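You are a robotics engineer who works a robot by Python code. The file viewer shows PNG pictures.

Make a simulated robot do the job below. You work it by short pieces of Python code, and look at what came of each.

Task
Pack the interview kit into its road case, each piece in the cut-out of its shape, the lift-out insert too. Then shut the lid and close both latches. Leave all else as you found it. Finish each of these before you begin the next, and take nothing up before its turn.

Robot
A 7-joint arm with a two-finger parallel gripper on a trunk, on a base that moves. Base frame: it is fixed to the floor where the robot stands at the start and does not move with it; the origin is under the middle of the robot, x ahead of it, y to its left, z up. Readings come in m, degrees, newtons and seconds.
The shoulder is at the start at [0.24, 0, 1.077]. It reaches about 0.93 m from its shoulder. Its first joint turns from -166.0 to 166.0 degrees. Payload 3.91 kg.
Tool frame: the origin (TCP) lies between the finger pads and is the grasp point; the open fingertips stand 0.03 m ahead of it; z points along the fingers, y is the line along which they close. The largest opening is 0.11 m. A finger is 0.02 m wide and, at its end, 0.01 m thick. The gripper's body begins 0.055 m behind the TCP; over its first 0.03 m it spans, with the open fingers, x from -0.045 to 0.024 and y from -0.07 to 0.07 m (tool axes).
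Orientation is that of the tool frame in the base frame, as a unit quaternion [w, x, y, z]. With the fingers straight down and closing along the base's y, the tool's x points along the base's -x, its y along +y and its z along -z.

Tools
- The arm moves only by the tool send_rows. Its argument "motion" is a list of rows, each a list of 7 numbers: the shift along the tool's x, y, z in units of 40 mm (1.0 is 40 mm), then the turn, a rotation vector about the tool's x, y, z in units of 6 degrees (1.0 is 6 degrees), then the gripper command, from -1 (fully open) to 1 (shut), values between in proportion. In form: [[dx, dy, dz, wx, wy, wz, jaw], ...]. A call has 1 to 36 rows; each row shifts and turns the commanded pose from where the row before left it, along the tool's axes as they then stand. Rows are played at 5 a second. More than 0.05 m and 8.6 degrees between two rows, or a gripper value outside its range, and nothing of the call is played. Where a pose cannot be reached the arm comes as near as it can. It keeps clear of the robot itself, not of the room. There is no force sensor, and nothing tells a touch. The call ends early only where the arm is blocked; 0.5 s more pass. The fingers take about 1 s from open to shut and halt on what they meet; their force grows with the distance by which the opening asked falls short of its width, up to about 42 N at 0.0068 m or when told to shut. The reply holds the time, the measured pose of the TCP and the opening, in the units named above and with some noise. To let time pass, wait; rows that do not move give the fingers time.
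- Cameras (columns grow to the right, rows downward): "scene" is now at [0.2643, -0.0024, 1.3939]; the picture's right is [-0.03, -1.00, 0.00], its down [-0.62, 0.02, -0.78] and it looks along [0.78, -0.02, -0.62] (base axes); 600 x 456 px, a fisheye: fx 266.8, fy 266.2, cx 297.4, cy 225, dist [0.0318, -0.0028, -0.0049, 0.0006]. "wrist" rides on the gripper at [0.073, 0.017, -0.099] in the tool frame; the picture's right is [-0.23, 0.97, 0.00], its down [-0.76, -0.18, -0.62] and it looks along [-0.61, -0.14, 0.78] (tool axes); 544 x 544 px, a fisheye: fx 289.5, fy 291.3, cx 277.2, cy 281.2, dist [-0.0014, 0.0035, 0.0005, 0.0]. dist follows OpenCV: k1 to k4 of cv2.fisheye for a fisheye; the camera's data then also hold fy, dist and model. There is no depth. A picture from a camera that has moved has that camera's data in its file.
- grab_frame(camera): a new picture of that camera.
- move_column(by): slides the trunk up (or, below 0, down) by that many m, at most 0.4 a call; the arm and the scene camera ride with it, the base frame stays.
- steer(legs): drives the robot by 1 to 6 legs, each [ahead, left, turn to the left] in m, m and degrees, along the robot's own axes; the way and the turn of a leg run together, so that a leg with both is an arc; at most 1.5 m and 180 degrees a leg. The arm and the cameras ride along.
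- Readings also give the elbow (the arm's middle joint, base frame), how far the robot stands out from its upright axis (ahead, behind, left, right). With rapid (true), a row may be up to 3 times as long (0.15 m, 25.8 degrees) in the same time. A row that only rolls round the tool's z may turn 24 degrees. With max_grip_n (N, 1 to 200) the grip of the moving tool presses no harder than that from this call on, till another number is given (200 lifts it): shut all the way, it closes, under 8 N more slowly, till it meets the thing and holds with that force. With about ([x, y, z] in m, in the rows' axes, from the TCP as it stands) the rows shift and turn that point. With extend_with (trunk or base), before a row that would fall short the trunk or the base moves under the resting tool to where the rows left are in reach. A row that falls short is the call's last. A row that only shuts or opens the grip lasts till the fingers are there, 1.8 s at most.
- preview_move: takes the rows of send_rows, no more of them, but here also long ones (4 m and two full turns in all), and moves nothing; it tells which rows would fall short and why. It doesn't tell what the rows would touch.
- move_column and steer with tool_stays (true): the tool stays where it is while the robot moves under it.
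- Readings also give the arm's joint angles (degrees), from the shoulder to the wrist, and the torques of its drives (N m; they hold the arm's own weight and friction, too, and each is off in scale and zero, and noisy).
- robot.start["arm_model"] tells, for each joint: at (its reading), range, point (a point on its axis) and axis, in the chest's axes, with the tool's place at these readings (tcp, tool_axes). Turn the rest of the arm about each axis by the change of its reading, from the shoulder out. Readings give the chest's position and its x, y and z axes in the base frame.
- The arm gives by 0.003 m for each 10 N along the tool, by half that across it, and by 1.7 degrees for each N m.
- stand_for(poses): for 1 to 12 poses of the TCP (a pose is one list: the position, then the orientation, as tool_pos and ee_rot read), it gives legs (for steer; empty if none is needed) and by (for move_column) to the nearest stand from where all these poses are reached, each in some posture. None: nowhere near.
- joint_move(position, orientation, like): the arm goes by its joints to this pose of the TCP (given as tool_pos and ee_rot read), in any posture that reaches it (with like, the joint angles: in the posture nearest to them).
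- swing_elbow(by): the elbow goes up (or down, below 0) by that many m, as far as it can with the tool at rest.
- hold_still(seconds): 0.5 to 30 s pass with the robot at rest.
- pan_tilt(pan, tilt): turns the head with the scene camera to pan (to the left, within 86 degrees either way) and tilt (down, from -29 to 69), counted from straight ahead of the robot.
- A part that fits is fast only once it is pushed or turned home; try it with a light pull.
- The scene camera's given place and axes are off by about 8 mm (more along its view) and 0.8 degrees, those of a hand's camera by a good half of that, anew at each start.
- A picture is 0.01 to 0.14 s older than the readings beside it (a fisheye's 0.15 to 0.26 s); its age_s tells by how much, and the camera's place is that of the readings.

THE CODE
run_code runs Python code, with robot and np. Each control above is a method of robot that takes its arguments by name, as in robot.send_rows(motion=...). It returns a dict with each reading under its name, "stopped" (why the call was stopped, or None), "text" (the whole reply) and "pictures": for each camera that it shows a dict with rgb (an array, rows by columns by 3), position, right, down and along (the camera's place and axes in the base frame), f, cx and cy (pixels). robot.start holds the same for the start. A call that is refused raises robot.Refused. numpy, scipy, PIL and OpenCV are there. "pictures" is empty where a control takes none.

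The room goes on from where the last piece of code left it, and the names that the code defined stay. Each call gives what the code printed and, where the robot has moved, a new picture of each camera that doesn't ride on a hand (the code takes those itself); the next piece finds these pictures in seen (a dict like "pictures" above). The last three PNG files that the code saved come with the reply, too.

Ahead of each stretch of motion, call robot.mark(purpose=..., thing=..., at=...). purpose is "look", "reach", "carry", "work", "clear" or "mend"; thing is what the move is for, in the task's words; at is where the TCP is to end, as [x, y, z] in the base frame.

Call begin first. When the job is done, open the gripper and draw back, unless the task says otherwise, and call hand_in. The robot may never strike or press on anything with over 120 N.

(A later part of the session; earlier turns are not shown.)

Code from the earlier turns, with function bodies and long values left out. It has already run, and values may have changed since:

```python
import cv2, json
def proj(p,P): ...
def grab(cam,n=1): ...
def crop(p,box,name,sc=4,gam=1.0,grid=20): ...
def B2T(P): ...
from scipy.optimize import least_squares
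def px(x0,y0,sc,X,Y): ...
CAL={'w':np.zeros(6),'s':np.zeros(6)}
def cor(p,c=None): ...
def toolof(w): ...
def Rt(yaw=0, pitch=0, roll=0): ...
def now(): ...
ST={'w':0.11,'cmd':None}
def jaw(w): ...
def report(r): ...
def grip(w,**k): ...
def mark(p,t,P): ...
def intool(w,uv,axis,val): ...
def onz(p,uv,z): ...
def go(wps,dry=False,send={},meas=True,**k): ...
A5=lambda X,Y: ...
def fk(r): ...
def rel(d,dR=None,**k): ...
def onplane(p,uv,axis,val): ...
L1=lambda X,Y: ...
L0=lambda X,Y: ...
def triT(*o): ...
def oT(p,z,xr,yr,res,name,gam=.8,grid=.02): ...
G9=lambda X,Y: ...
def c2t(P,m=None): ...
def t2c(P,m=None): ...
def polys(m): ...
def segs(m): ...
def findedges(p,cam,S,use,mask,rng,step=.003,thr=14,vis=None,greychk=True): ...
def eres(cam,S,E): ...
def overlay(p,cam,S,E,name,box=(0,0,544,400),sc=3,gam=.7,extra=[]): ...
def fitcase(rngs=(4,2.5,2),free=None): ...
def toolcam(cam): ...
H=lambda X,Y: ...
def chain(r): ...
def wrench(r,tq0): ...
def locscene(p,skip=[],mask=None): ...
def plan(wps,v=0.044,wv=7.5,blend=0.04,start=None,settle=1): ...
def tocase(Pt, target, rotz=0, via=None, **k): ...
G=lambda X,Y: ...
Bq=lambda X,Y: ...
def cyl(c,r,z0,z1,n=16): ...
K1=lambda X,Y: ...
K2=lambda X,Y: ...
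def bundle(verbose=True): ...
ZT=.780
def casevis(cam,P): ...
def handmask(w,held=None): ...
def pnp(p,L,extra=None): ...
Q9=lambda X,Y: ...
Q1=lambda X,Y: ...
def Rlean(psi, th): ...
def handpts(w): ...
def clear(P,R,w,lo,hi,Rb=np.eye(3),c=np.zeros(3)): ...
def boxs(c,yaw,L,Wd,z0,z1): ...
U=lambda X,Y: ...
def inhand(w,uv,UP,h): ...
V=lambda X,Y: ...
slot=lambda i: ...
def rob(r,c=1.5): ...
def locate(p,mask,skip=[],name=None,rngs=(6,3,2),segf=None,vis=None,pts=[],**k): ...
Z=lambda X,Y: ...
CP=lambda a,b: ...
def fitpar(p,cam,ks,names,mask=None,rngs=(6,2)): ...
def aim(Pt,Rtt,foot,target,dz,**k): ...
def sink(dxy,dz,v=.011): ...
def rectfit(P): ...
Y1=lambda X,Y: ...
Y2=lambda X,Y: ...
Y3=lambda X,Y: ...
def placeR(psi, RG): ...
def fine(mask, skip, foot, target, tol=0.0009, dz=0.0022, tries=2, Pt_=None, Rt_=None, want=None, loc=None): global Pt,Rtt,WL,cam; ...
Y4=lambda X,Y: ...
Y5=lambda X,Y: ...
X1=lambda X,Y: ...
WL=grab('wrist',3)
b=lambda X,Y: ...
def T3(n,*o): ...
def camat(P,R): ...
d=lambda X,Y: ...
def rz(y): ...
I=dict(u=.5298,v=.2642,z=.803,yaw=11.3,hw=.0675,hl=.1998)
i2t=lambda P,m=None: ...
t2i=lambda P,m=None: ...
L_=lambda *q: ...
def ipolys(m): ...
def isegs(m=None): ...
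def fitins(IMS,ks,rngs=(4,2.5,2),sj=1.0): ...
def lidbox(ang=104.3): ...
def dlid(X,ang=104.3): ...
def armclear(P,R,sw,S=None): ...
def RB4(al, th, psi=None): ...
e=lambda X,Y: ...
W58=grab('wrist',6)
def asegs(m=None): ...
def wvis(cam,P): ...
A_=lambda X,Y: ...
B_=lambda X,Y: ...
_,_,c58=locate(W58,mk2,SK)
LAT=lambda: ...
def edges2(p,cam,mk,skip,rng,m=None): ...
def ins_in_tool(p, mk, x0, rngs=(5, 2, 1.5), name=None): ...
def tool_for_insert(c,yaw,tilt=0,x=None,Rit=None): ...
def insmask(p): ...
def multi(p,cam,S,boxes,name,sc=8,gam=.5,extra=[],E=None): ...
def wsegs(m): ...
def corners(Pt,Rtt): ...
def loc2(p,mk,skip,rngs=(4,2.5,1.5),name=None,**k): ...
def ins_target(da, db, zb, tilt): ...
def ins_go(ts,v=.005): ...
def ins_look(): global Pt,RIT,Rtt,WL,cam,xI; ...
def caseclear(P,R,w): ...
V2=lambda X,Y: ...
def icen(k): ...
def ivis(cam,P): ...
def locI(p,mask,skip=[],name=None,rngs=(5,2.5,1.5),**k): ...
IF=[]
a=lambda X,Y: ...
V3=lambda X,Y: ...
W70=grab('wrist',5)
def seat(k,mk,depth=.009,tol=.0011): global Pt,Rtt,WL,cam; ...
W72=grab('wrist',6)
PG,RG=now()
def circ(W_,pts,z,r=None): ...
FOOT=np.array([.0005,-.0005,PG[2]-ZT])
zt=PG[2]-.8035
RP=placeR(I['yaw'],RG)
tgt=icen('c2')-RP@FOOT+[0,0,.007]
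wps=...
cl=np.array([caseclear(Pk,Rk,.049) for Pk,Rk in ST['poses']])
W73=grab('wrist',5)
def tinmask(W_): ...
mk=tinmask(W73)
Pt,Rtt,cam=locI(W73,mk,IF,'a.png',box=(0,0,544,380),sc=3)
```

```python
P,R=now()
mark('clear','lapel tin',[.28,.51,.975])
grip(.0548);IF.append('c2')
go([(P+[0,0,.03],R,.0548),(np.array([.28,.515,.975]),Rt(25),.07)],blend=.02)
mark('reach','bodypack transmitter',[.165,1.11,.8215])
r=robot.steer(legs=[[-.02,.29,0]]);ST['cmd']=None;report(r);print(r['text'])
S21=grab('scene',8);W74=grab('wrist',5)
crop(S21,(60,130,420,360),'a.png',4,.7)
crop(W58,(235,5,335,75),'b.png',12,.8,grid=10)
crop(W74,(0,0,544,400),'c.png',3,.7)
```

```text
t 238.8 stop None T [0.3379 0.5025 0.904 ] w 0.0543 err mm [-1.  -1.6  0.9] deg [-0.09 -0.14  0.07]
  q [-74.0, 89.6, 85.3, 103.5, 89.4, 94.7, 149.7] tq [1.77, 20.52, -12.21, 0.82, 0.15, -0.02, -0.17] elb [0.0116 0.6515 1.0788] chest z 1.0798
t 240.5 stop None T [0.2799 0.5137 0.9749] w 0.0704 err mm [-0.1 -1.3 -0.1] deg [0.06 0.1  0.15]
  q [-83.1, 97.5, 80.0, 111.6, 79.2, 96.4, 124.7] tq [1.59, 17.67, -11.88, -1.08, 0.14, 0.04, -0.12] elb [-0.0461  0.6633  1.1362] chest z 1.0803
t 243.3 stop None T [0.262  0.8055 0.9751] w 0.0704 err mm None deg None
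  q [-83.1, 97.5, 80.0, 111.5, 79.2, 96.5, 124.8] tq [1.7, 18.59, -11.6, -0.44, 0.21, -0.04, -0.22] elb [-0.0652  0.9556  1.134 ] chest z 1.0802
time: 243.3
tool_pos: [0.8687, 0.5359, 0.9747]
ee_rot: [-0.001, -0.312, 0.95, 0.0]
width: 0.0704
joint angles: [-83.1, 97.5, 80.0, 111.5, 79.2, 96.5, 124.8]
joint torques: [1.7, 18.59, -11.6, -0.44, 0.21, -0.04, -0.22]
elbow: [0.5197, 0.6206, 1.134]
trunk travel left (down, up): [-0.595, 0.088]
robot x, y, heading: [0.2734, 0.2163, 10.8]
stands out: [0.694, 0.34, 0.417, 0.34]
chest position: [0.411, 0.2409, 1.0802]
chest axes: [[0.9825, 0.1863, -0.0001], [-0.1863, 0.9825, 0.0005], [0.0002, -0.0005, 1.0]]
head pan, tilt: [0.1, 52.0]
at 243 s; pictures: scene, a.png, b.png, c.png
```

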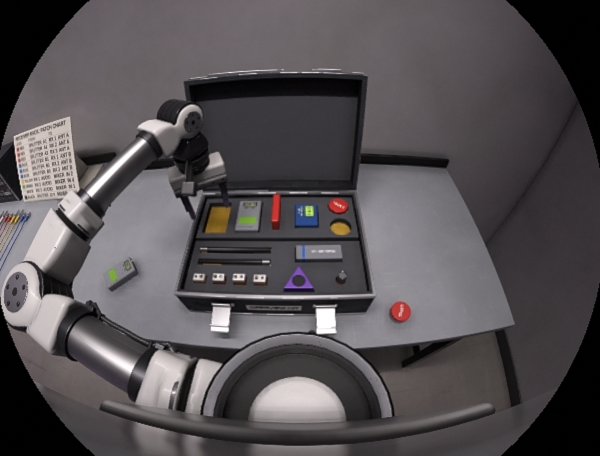

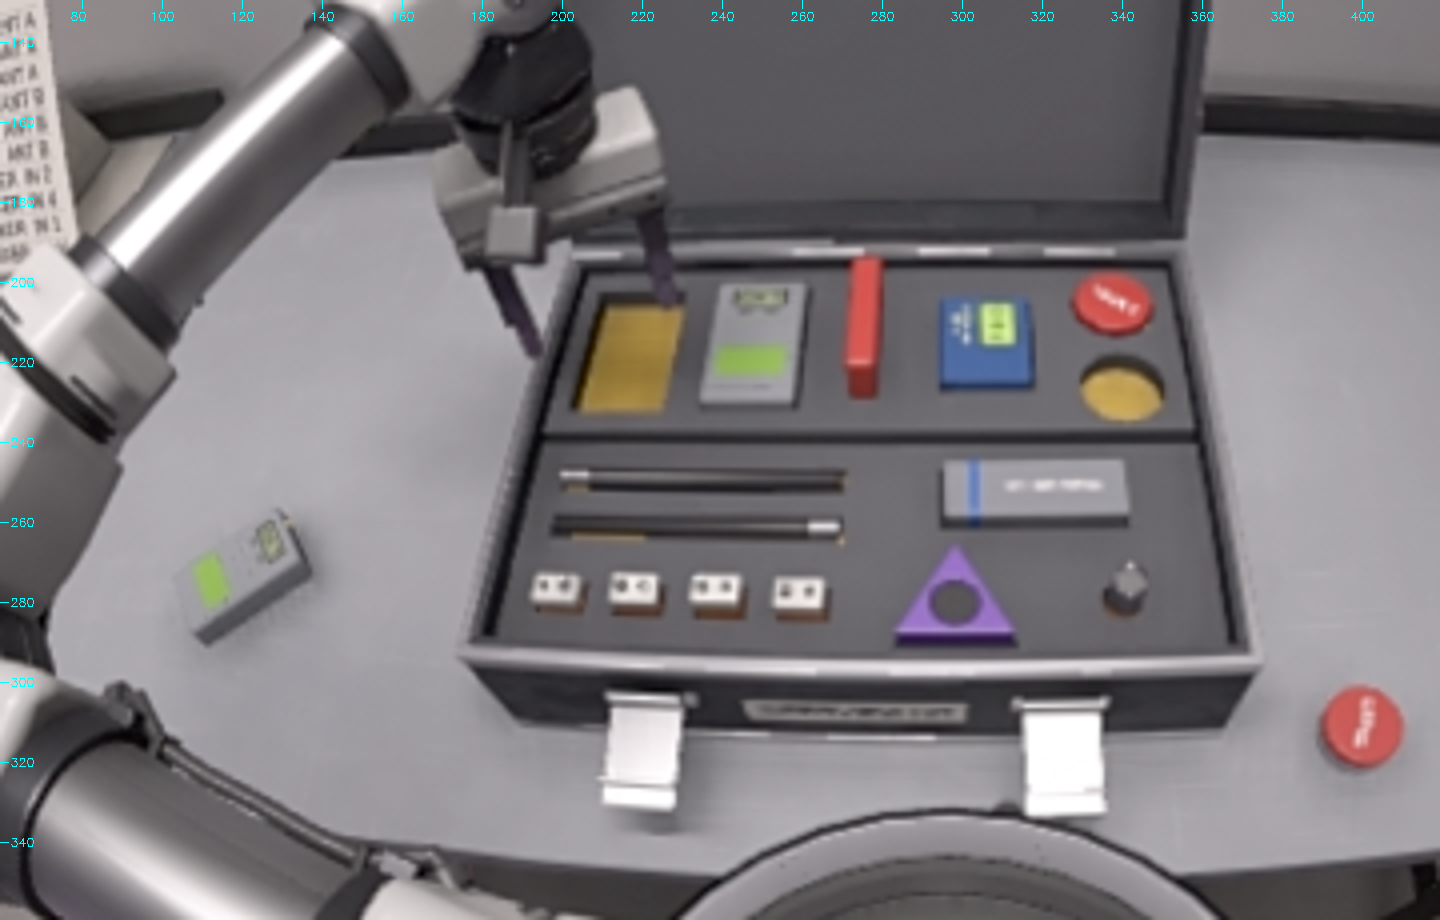

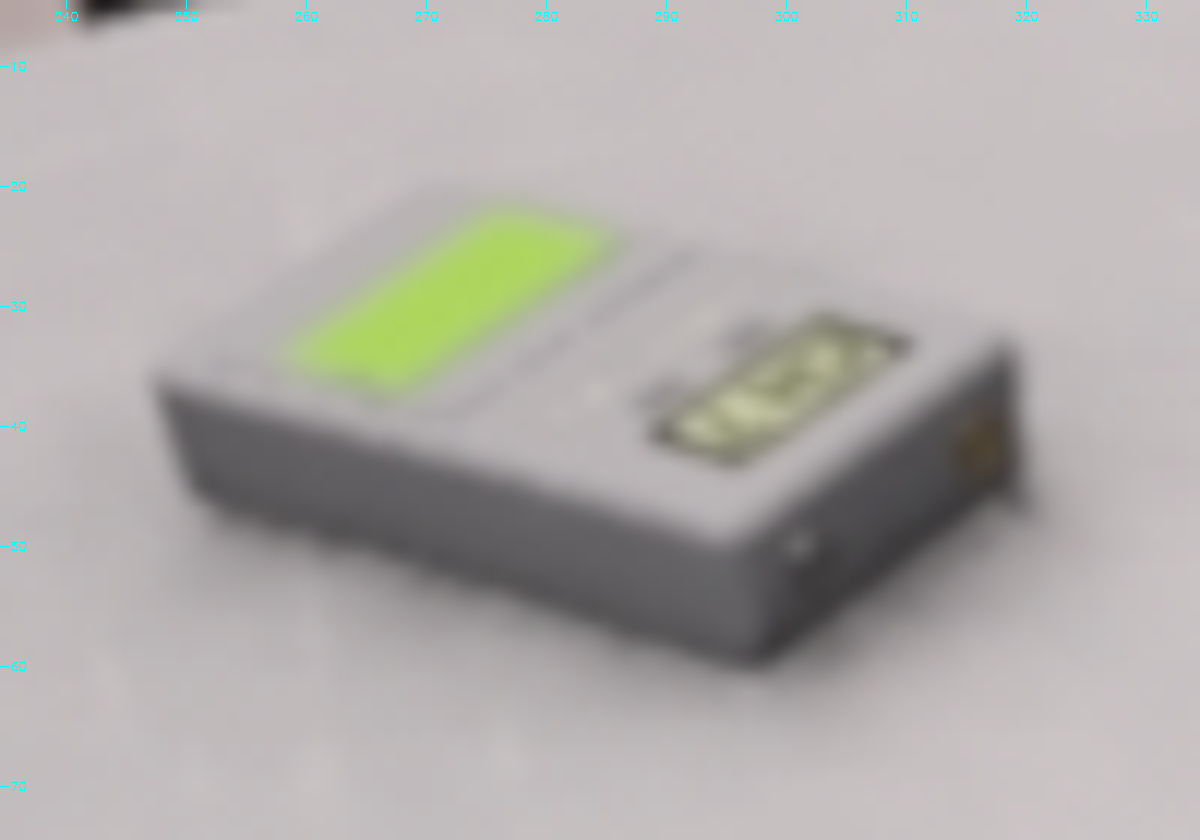

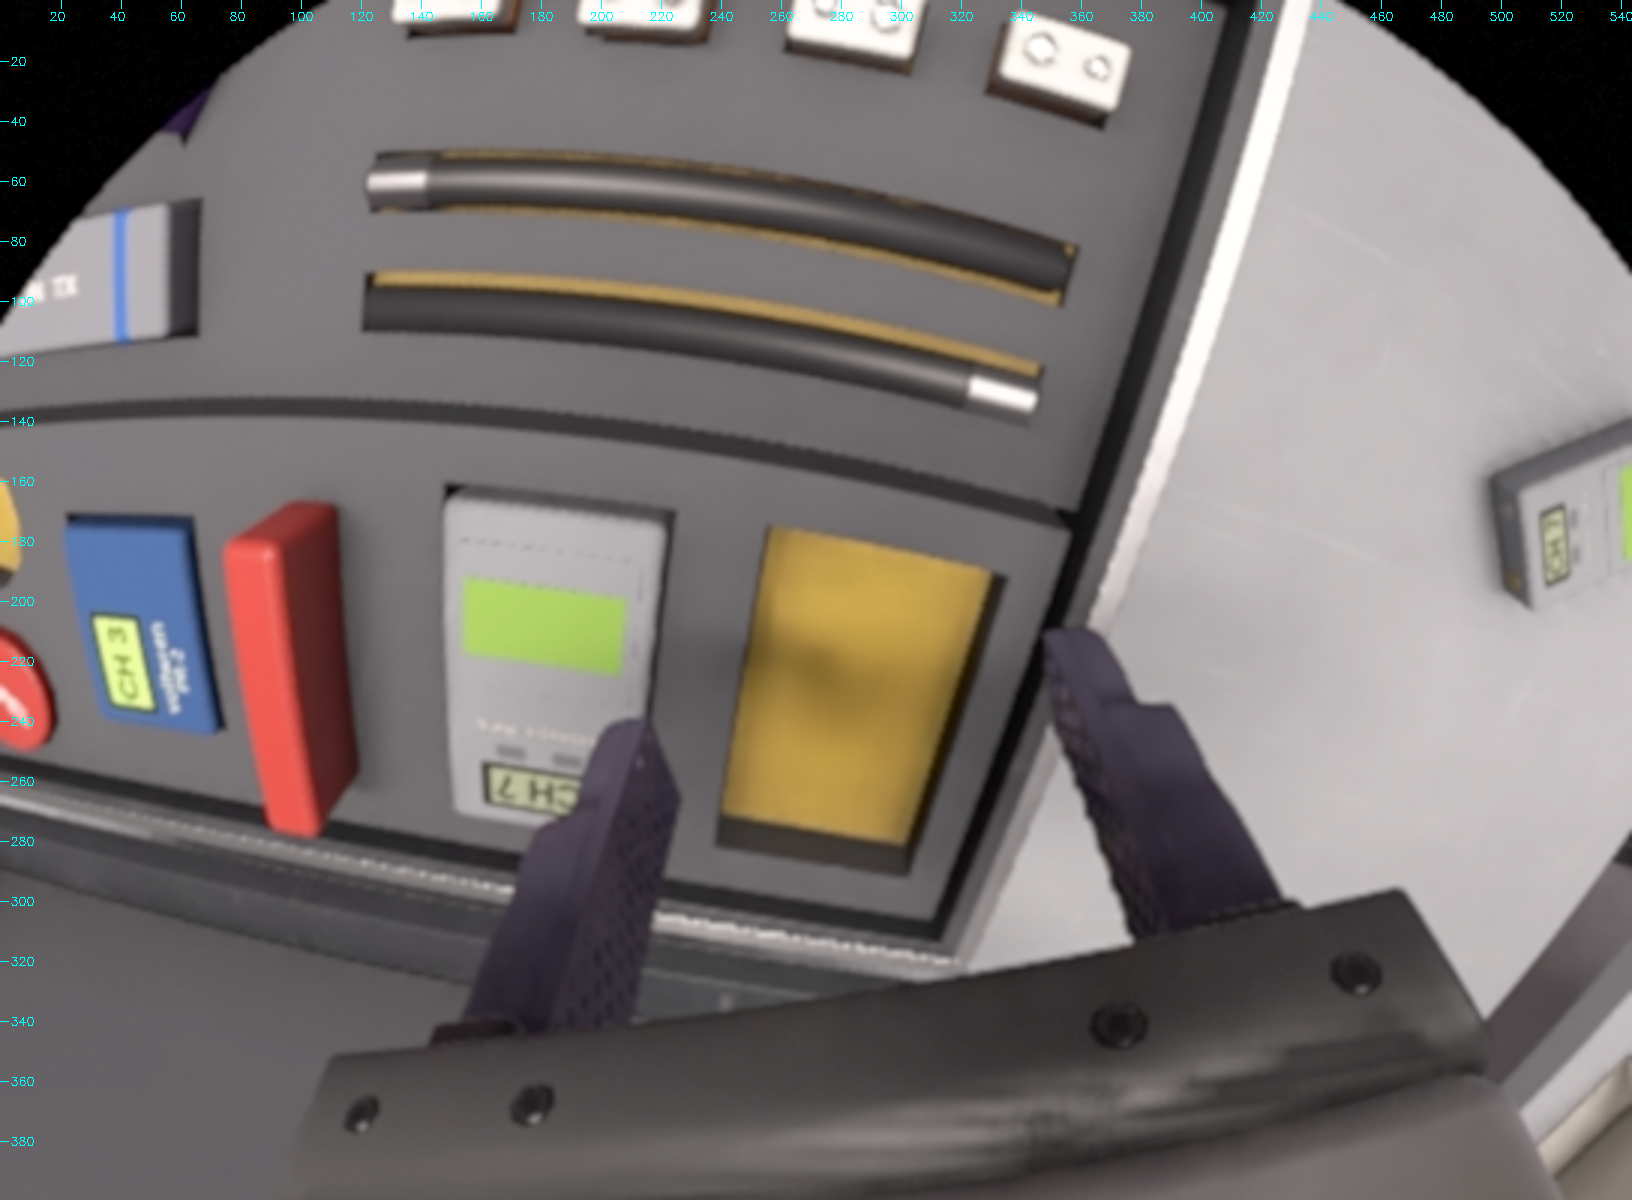

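```python
Pt,Rtt,cam=loc2(W74,handmask(.07),['rB','rF','lb','gL','gR','gLi','gRi','gLb','gRb','ad','m1','m2','tx','tri','hole','b1','b2','b3','b4','fb']);print(Pt-now()[0])
Pi,Ri,_=locI(W74,handmask(.07),IF);print('insert shift',Pt-Pi)
e=lambda X,Y:px(235,5,12,X,Y)
Q=[onz(c58,e(*q),.803) for q in [(150,378),(735,548),(1018,335)]];print(Q,(Q[0]+Q[2])/2,np.degrees(np.arctan2(*(Q[1]-Q[0])[1::-1])))
s_=lambda X,Y:px(60,130,4,X,Y)
g1,g2=onz(c58,e(452,298),.803),onz(c58,e(780,390),.803);print(g1,g2,g1+(g2-g1)*.0222/.0556)
g1,g2=onz(S21,s_(211,581),.803),onz(S21,s_(269,540),.803);print(g1,g2,g1+(g2-g1)*.0222/.0556,np.degrees(np.arctan2(*(g2-g1)[1::-1])))
print(onz(W74,H(1555,545),.803),onz(W70,H(197,985),.803),onz(W70,H(195,1038),.803))
print('tin A',onz(S21,s_(1363,725),.803))
```

```text
loc n 444 mad 0.18 jit [ 0.1 -0.6  0.4 -0.1  1.4 -1.2]
[-0.0003  0.0003 -0.0006]
locate n 107 mad 0.13 jit [ 1.5 -1.5 -1.3  1.   0.5 -0.3] tool(case) [0.2602 0.8064 0.9751] rot [25.03  0.15  0.02]
insert shift [ 0.0021 -0.0008 -0.0006]
[array([0.1108, 1.1294, 0.803 ]), array([0.1751, 1.0549, 0.803 ]), array([0.218 , 1.0953, 0.803 ])] [0.1644 1.1124 0.803 ] -49.24903098002686
[0.1514 1.1321 0.803 ] [0.1871 1.0904 0.803 ] [0.1657 1.1154 0.803 ]
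[0.156  1.1309 0.803 ] [0.1927 1.0912 0.803 ] [0.1706 1.115  0.803 ] -47.196950997159746
[0.1869 1.0895 0.803 ] [0.1867 1.0876 0.803 ] [0.1493 1.1282 0.803 ]
tin A [0.0747 0.363  0.803 ]
at 243 s; pictures: none, as the robot has not moved
```

```python
I['u']+=.0015;I['v']-=.0003
RBp=Rt(132);PB=np.array([.1655,1.113,.8215])
wps=[(np.array([.20,1.02,.95]),Rt(100),.084),(PB+[0,0,.06],RBp,.084),(PB+[0,0,.022],RBp,.084),(PB,RBp,.084)]
go(wps,dry=True,blend=.04)
print(np.round([caseclear(Pk,Rk,.084) for Pk,Rk in ST['poses']],3).T)
go(wps,blend=.04)
W75=grab('wrist',4);crop(W75,(140,90,420,350),'a.png',4,.7)
```

```text
19 every row is in reach
[[0.058 0.055 0.053 0.05  0.048 0.049 0.062 0.083 0.107 0.122 0.135 0.148 0.149 0.154 0.161 0.15  0.144 0.143]
 [0.097 0.099 0.103 0.108 0.113 0.122 0.134 0.147 0.165 0.187 0.207 0.208 0.214 0.225 0.237 0.234 0.231 0.23 ]]
t 247.2 stop None T [0.1643 1.1109 0.8205] w 0.0844 err mm [-1.2 -2.1 -1. ] deg [-0.2   0.04 -0.17]
  q [-98.8, 88.3, 96.2, 80.0, 90.4, 83.7, 66.6] tq [1.07, 24.07, -12.03, 1.37, 0.22, -0.17, -0.19] elb [-0.1639  0.9619  1.067 ] chest z 1.0795
at 247 s; pictures: scene, a.png
```

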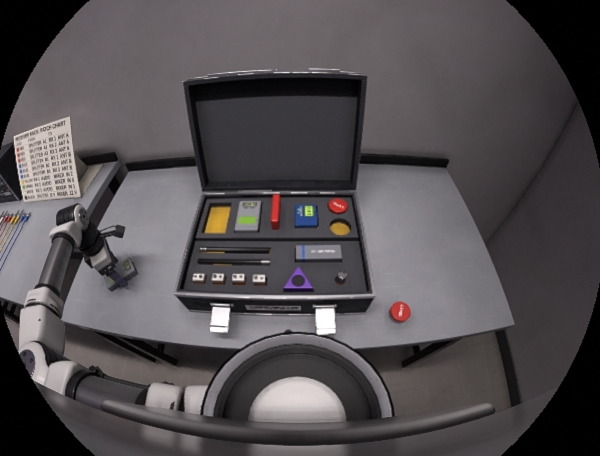

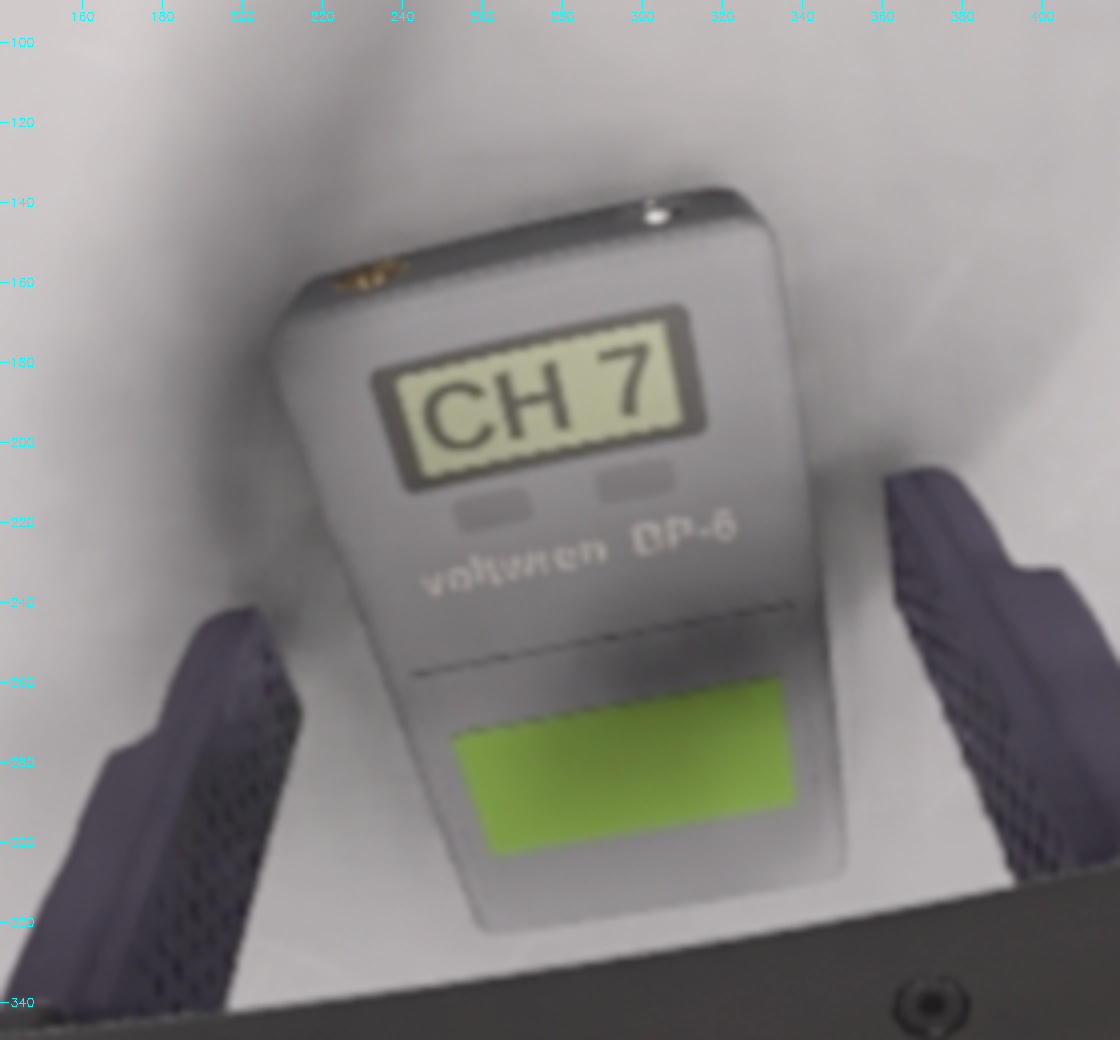

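```python
grip(0.0)
W76=grab('wrist',6);PG,RG=now();crop(W76,(180,120,370,340),'a.png',6,.6)
S22=grab('scene',12);crop(S22,(170,55,385,200),'b.png',7,.6);crop(S22,(190,280,360,345),'c.png',9,.9,grid=10)
```

```text
t 248.5 stop None T [0.1643 1.1109 0.8206] w 0.0582 err mm [-1.2 -2.1 -0.9] deg [-0.19  0.03 -0.17]
  q [-98.8, 88.4, 96.2, 80.0, 90.4, 83.7, 66.6] tq [1.45, 23.97, -11.56, 0.91, 0.19, -0.1, -0.18] elb [-0.1639  0.9619  1.067 ] chest z 1.0795
at 249 s; pictures: scene, a.png, b.png, c.png
```

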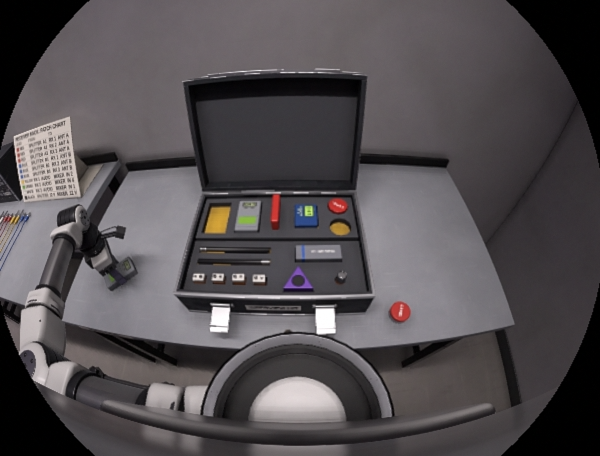

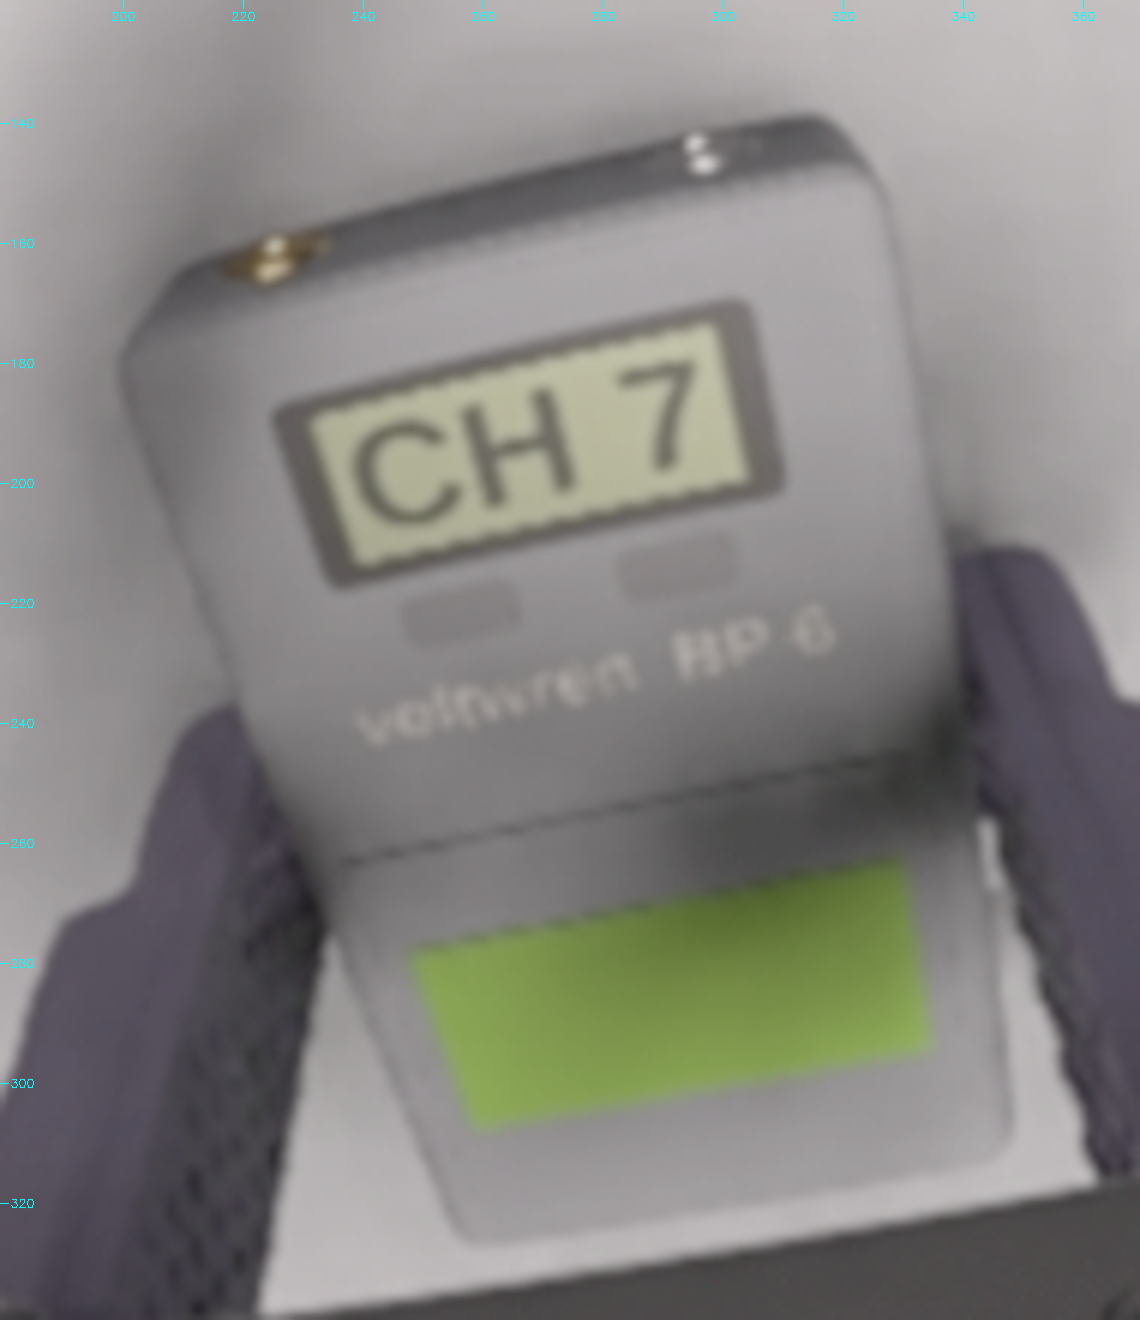

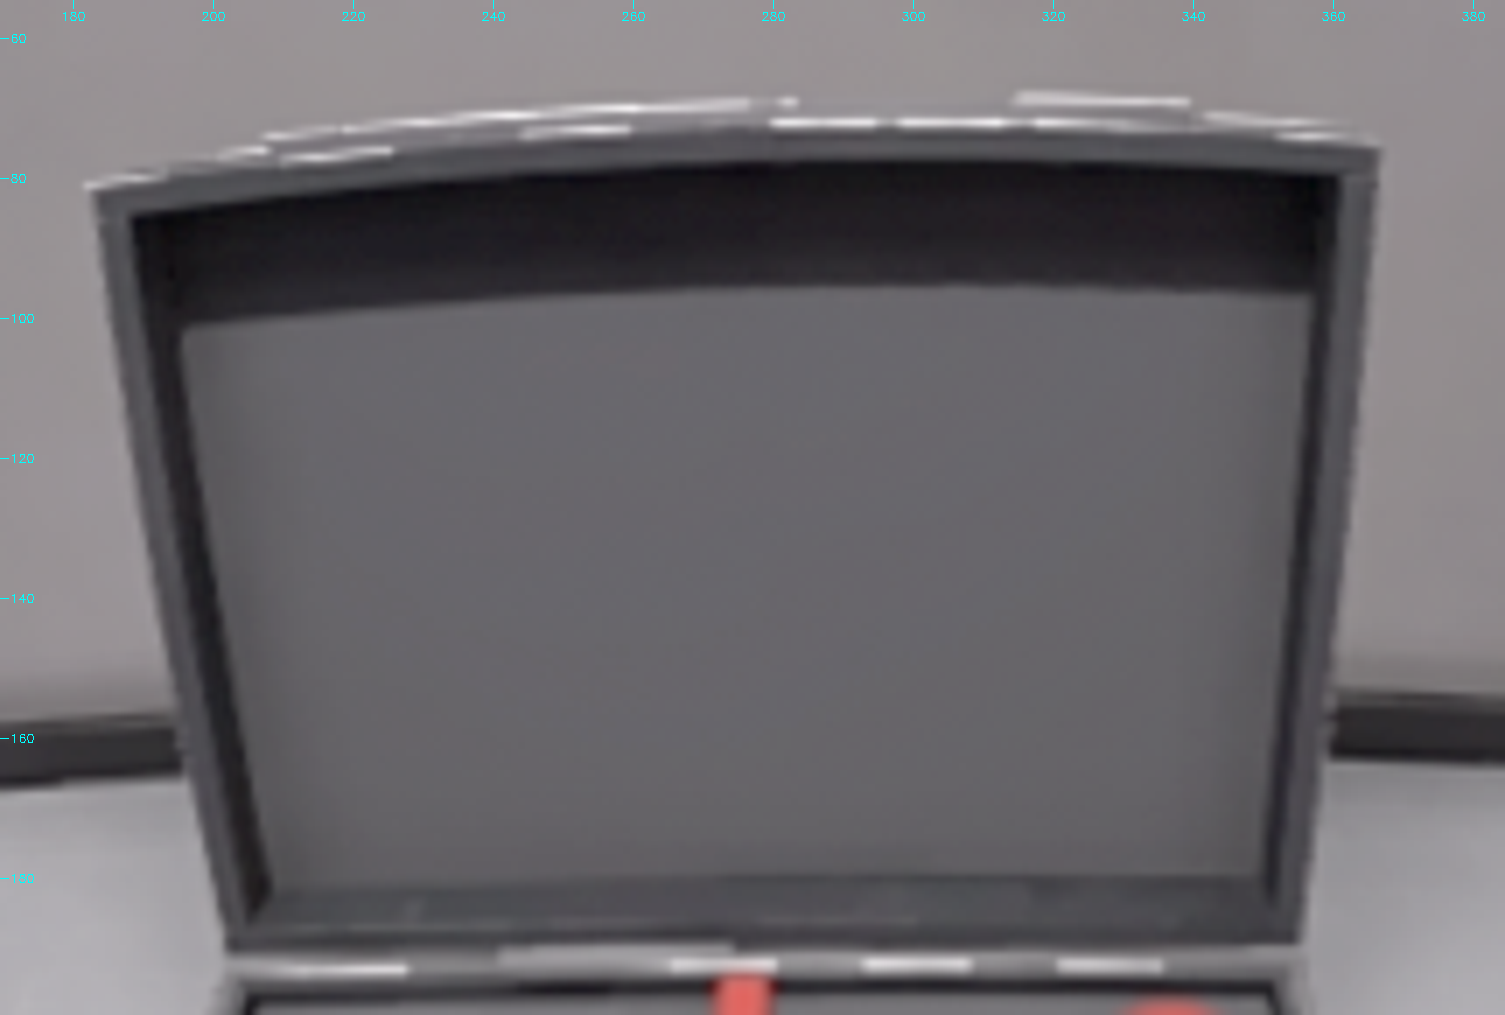

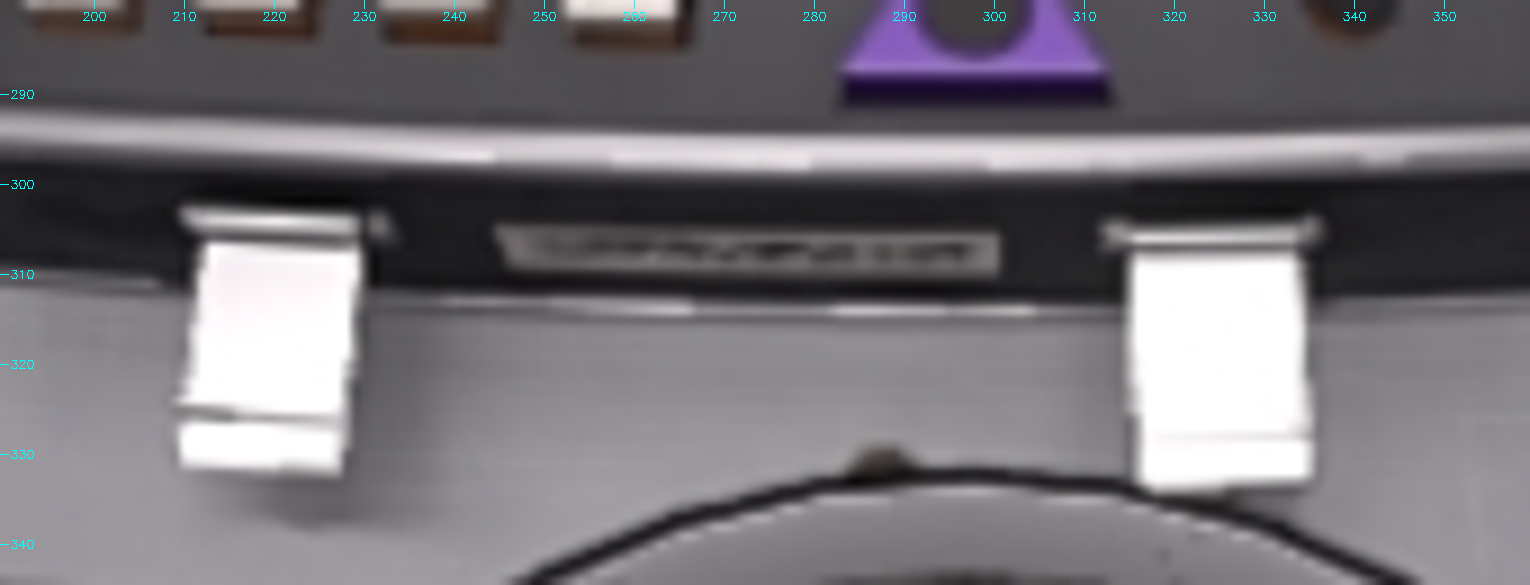

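```python
zt=PG[2]-.803
for nm,qq in dict(green=[(410,950),(906,857),(934,1049),(478,1134)],disp=[(271,410),(750,295),(788,490),(333,594)]).items():
    Qg=np.array([intool(W76,V3(*q),2,zt) for q in qq]);print(nm);cc,_=rectfit(Qg)
    if nm=='green':g1=cc
    else:g2=cc
print('bottom',[intool(W76,V3(*q),2,PG[2]-ZT) for q in [(215,250),(790,114)]])
FOOT=np.array([(g1[0]+g2[0])/2-.0042-.0014,-.0009,PG[2]-ZT]);print(FOOT)
RP=placeR(180+I['yaw'],RG)
tgt=icen('pL')-RP@FOOT+[0,0,.008];print(tgt)
wps=[(PG+[.002,-.004,.05],RG,0),(np.array([.21,1.0,.96]),rz(25)@RG,0),(np.array([.285,tgt[1]+.005,.96]),RP,0),(tgt+[0,0,.016],RP,0),(tgt,RP,0)]
go(wps,dry=True,blend=.035)
hb=np.array([FOOT+[s_*.05,t_*.03,0] for s_ in(-1,1) for t_ in(-1,1)])
print([tuple(np.round([(hb@Rk.T+Pk)[:,1].min(),(hb@Rk.T+Pk)[:,1].max(),(hb@Rk.T+Pk)[:,2].min()],3).tolist()) for Pk,Rk in ST['poses']])
cl=np.array([caseclear(Pk,Rk,.058) for Pk,Rk in ST['poses']]);print(np.round(cl,3).T)
assert cl[:,1].min()>.012
mark('carry','bodypack transmitter',tgt-[0,0,.017])
go(wps,blend=.035)
W77=grab('wrist',5)
mk=handmask(.058,(FOOT[0]-.05,FOOT[0]+.05,-.03,.0285,zt,FOOT[2]))
Pt,Rtt,cam=locI(W77,mk,IF,'a.png',box=(0,0,544,380),sc=3)
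print('err',icen('pL')-(Pt+Rtt@FOOT))
crop(W77,(180,110,370,340),'b.png',6,.6)
```

```text
green
centre [-0.0249 -0.0012  0.0176] L1 0.0458 L2 0.0234 yaw1 89.7 skew 0.7
disp
centre [ 0.0311 -0.0011  0.0176] L1 0.0370 L2 0.0162 yaw1 89.7 skew 1.0
bottom [array([ 0.0477, -0.0261,  0.0406]), array([0.0475, 0.0244, 0.0406])]
[-0.0025 -0.0009  0.0406]
[0.3069 0.8139 0.9215]
14 every row is in reach
[(1.054, 1.169, 0.804), (1.041, 1.155, 0.838), (1.015, 1.124, 0.863), (0.988, 1.092, 0.887), (0.961, 1.058, 0.91), (0.93, 1.021, 0.919), (0.896, 0.98, 0.919), (0.863, 0.939, 0.919), (0.829, 0.898, 0.919), (0.797, 0.858, 0.918), (0.786, 0.846, 0.902), (0.784, 0.845, 0.886), (0.784, 0.845, 0.881)]
[[0.146 0.151 0.149 0.125 0.1   0.073 0.049 0.044 0.044 0.043 0.026 0.01  0.005]
 [0.231 0.224 0.201 0.178 0.155 0.13  0.103 0.081 0.064 0.049 0.025 0.017 0.016]]
t 251.6 stop None T [0.3085 0.8159 0.92  ] w 0.0582 err mm [ 1.6  2.  -1.5] deg [-0.01 -0.2   0.35]
  q [-77.5, 101.1, 91.6, 103.5, 79.5, 85.6, -26.3] tq [1.26, 20.29, -12.96, -0.87, 0.14, -0.1, -0.18] elb [-0.0299  0.9426  1.1449] chest z 1.0766
numpy/_core/fromnumeric.py:3860: RuntimeWarning: Mean of empty slice.
  return _methods._mean(a, axis=axis, dtype=dtype,
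numpy/_core/_methods.py:144: RuntimeWarning: invalid value encountered in scalar divide
  ret = ret.dtype.type(ret / rcount)
locate n 0 mad nan jit [0. 0. 0. 0. 0. 0.] tool(case) [0.3092 0.8156 0.92  ] rot [-179.61   -0.32   -0.16]
err [-0.0018 -0.002  -0.0065]
at 252 s; pictures: scene, a.png, b.png
```

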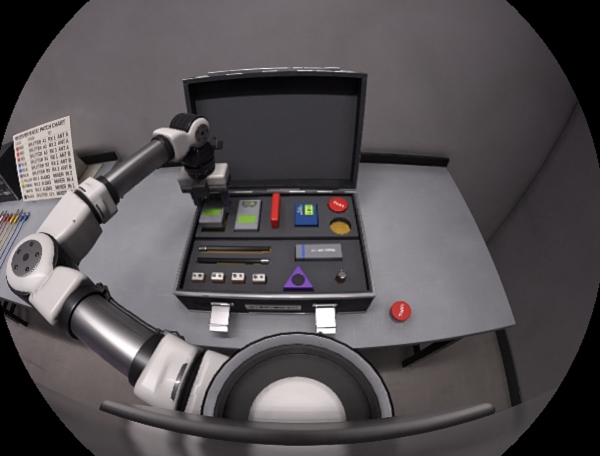

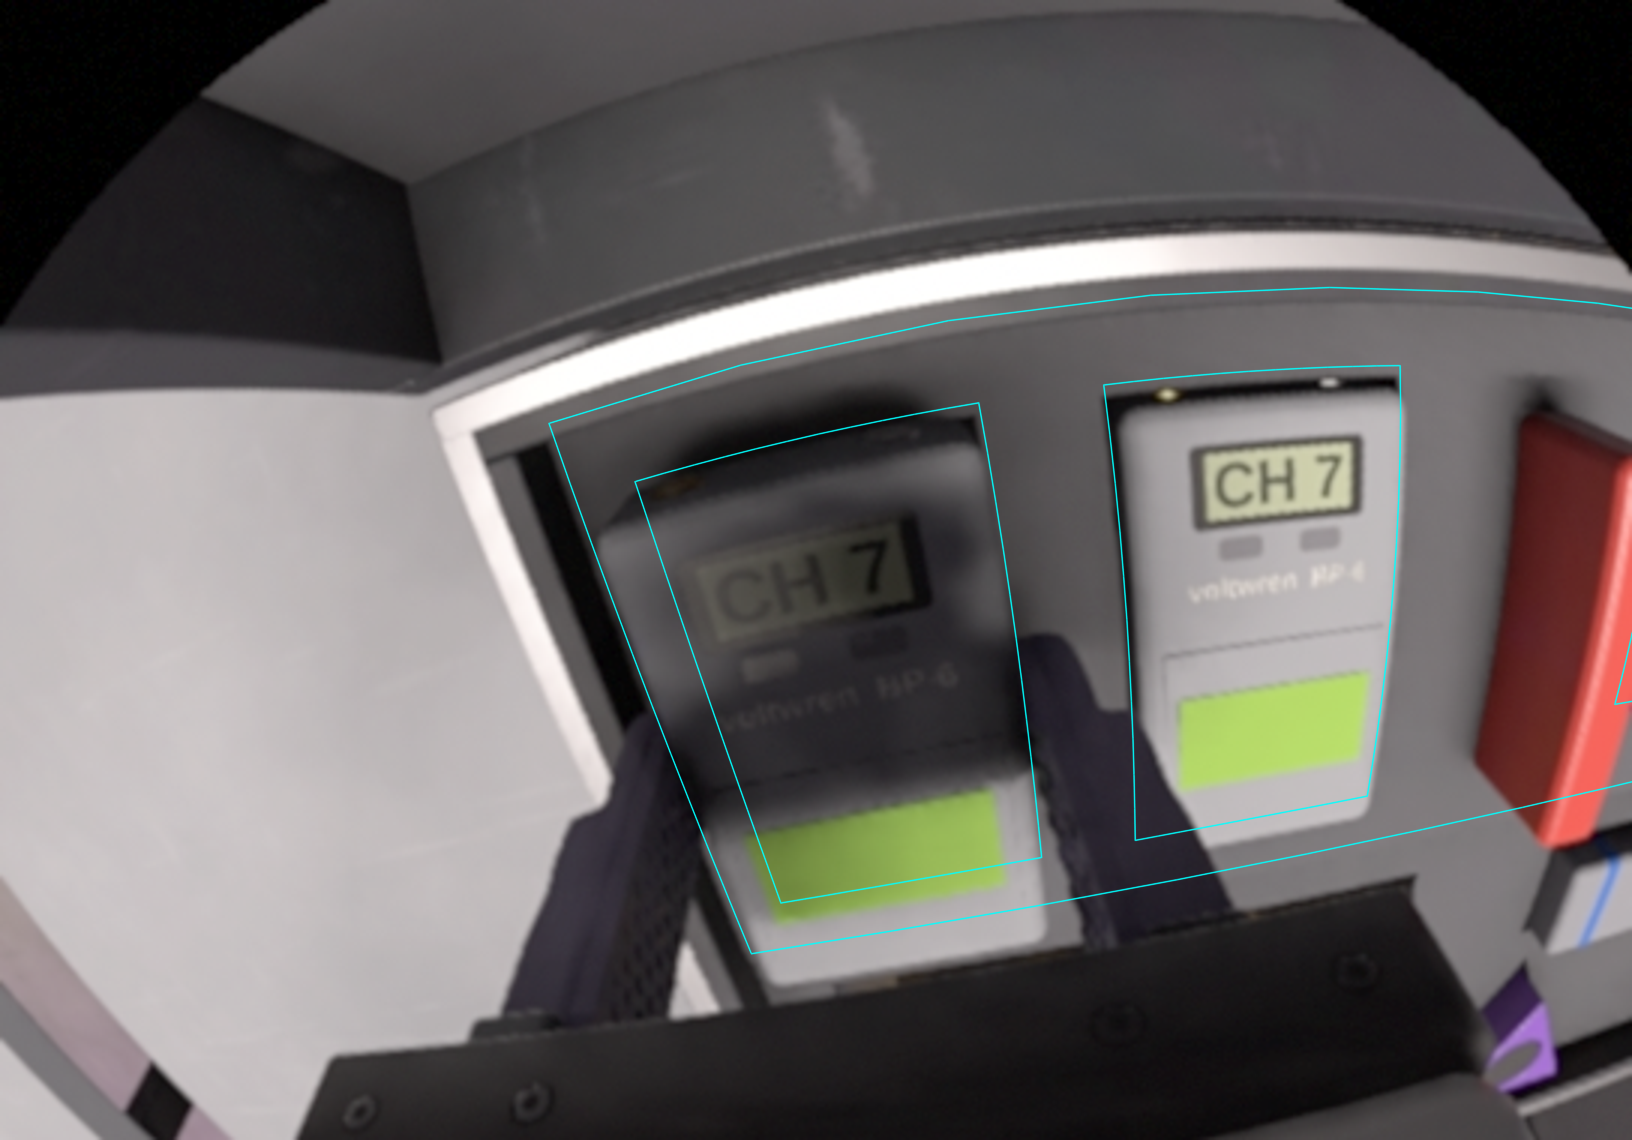

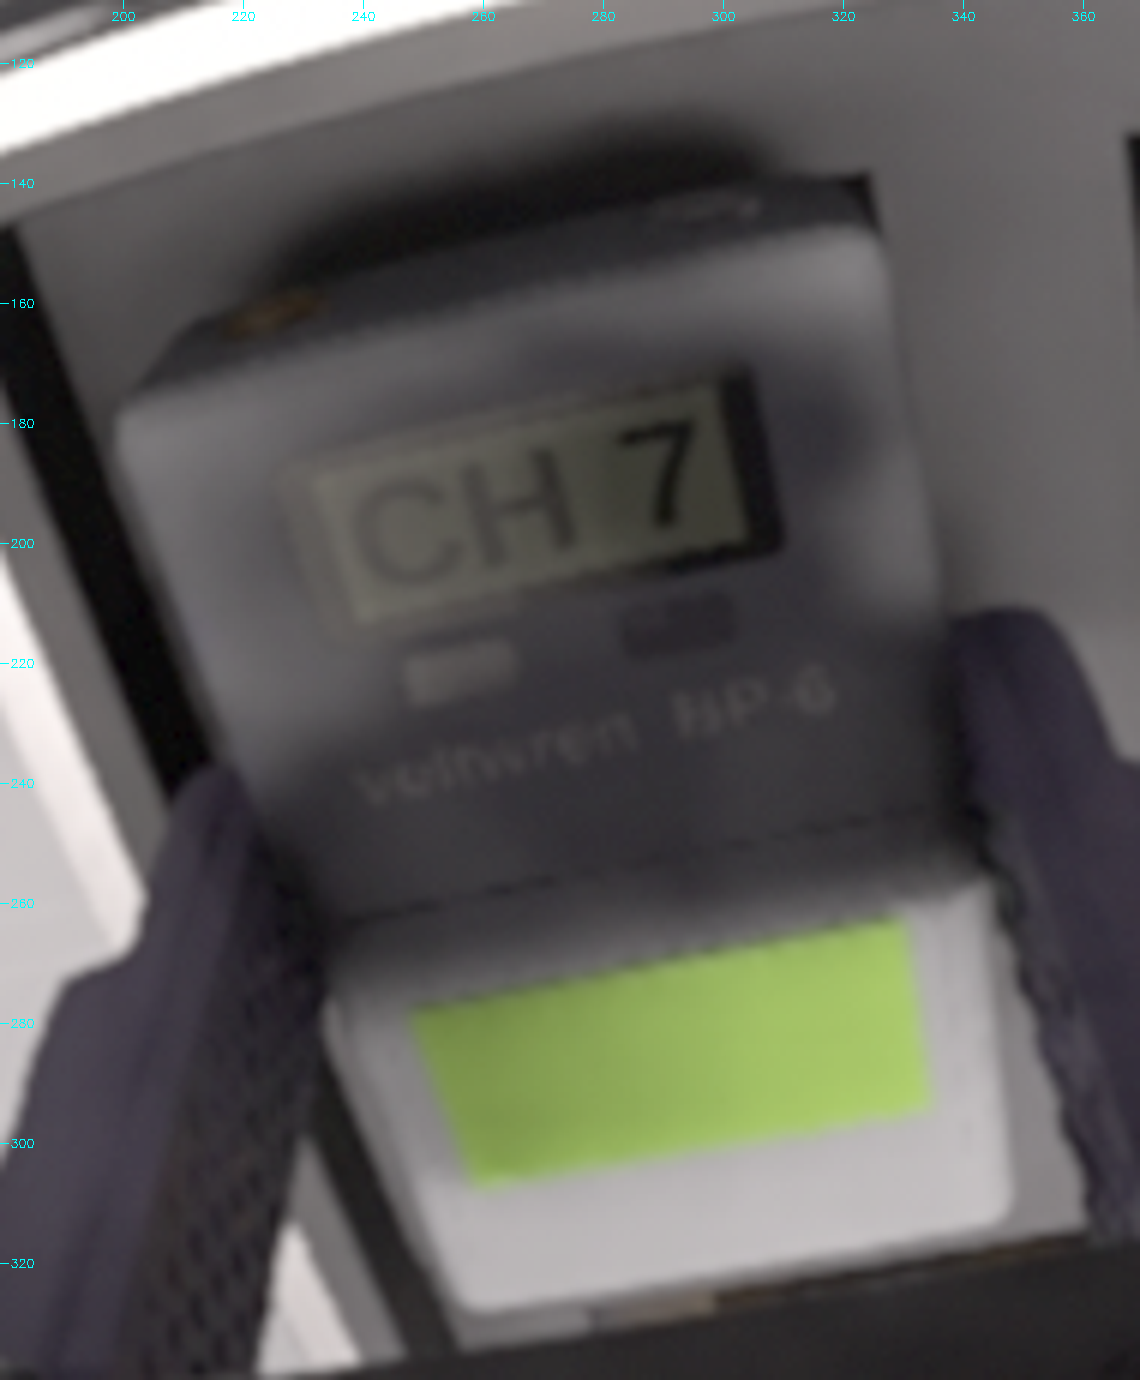

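```python
SKC=['rB','rF','lb','gL','gR','gLi','gRi','gLb','gRb','ad','m1','m2','tx','tri','hole','b1','b2','b3','b4','fb','fF','tF','an1','an2','fL','fR']
def locboth(p,mask,use,rngs=(6,3,1.5),name=None,free=False,**k):
    # use: indices of insert segments
    x=np.zeros(9);S,N=asegs();ks=('u','v','yaw')
    II=lambda x:{**I,'u':I['u']+x[6],'v':I['v']+x[7],'yaw':I['yaw']+x[8]*200}
    for rng in rngs:
        c=cor(p,CAL['w']+x[:6]);E1=edges2(p,c,mask,SKC,rng);S2,N2=isegs(II(x));E2=findedges(p,c,S2,[i in use for i in range(len(S2))],mask,rng,vis=ivis,thr=10)
        x=least_squares(lambda x:np.r_[rob(eres(cor(p,CAL['w']+x[:6]),S,E1)/.5)*.4,rob(eres(cor(p,CAL['w']+x[:6]),isegs(II(x))[0],E2)/.5),x[:6]/[.001,.001,.001,.0015,.0015,.0015],x[6:]/(.002 if free else .0001)],x,x_scale=.001).x
    if free:I.update({k_:float(II(x)[k_]) for k_ in ks});print({k_:round(I[k_],4) for k_ in ks})
    cam=cor(p,CAL['w']+x[:6]);print('n',len(E1),len(E2),'mad %.2f %.2f'%(np.median(abs(eres(cam,S,E1))),np.median(abs(eres(cam,isegs()[0],E2)))),np.round(x*1e3,1))
    if name:overlay(p,cam,isegs()[0],np.r_[E1,E2],name,**k)
    return (*toolcam(cam),cam)
N2=isegs()[1];iR=N2.index('pR');iL=N2.index('pL');iO=N2.index('out')
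print([(i,N2[i],t2i(B2T(isegs()[0][i]))[:,:2].round(3).tolist()) for i in list(range(iR,iR+8))+list(range(iO,iO+4))])
USE=[iR+1,iR+2,iO]
Pt,Rtt,cam=locboth(W77,mk,USE,name='a.png',free=True,box=(100,60,544,360),sc=3)
print('err',icen('pL')-(Pt+Rtt@FOOT))
```

```text
[(4, 'pR', [[-0.052, 0.039], [0.052, 0.039]]), (5, 'pR', [[0.052, 0.039], [0.052, 0.101]]), (6, 'pR', [[0.052, 0.101], [-0.052, 0.101]]), (7, 'pR', [[-0.052, 0.101], [-0.052, 0.039]]), (8, 'pL', [[-0.052, 0.124], [0.052, 0.124]]), (9, 'pL', [[0.052, 0.124], [0.052, 0.187]]), (10, 'pL', [[0.052, 0.187], [-0.052, 0.187]]), (11, 'pL', [[-0.052, 0.187], [-0.052, 0.124]]), (60, 'out', [[-0.067, 0.199], [0.067, 0.199]]), (61, 'out', [[0.067, 0.199], [0.067, -0.199]]), (62, 'out', [[0.067, -0.199], [-0.067, -0.199]]), (63, 'out', [[-0.067, -0.199], [-0.067, 0.199]])]
{'u': 0.304, 'v': 0.6582, 'yaw': 0.2536}
n 87 37 mad 0.08 0.12 [ 1.2 -1.2  0.   0.4  0.   0.7 -1.5 -0.6 -0.1]
err [-0.0039 -0.0012 -0.0057]
at 252 s; pictures: a.png
```

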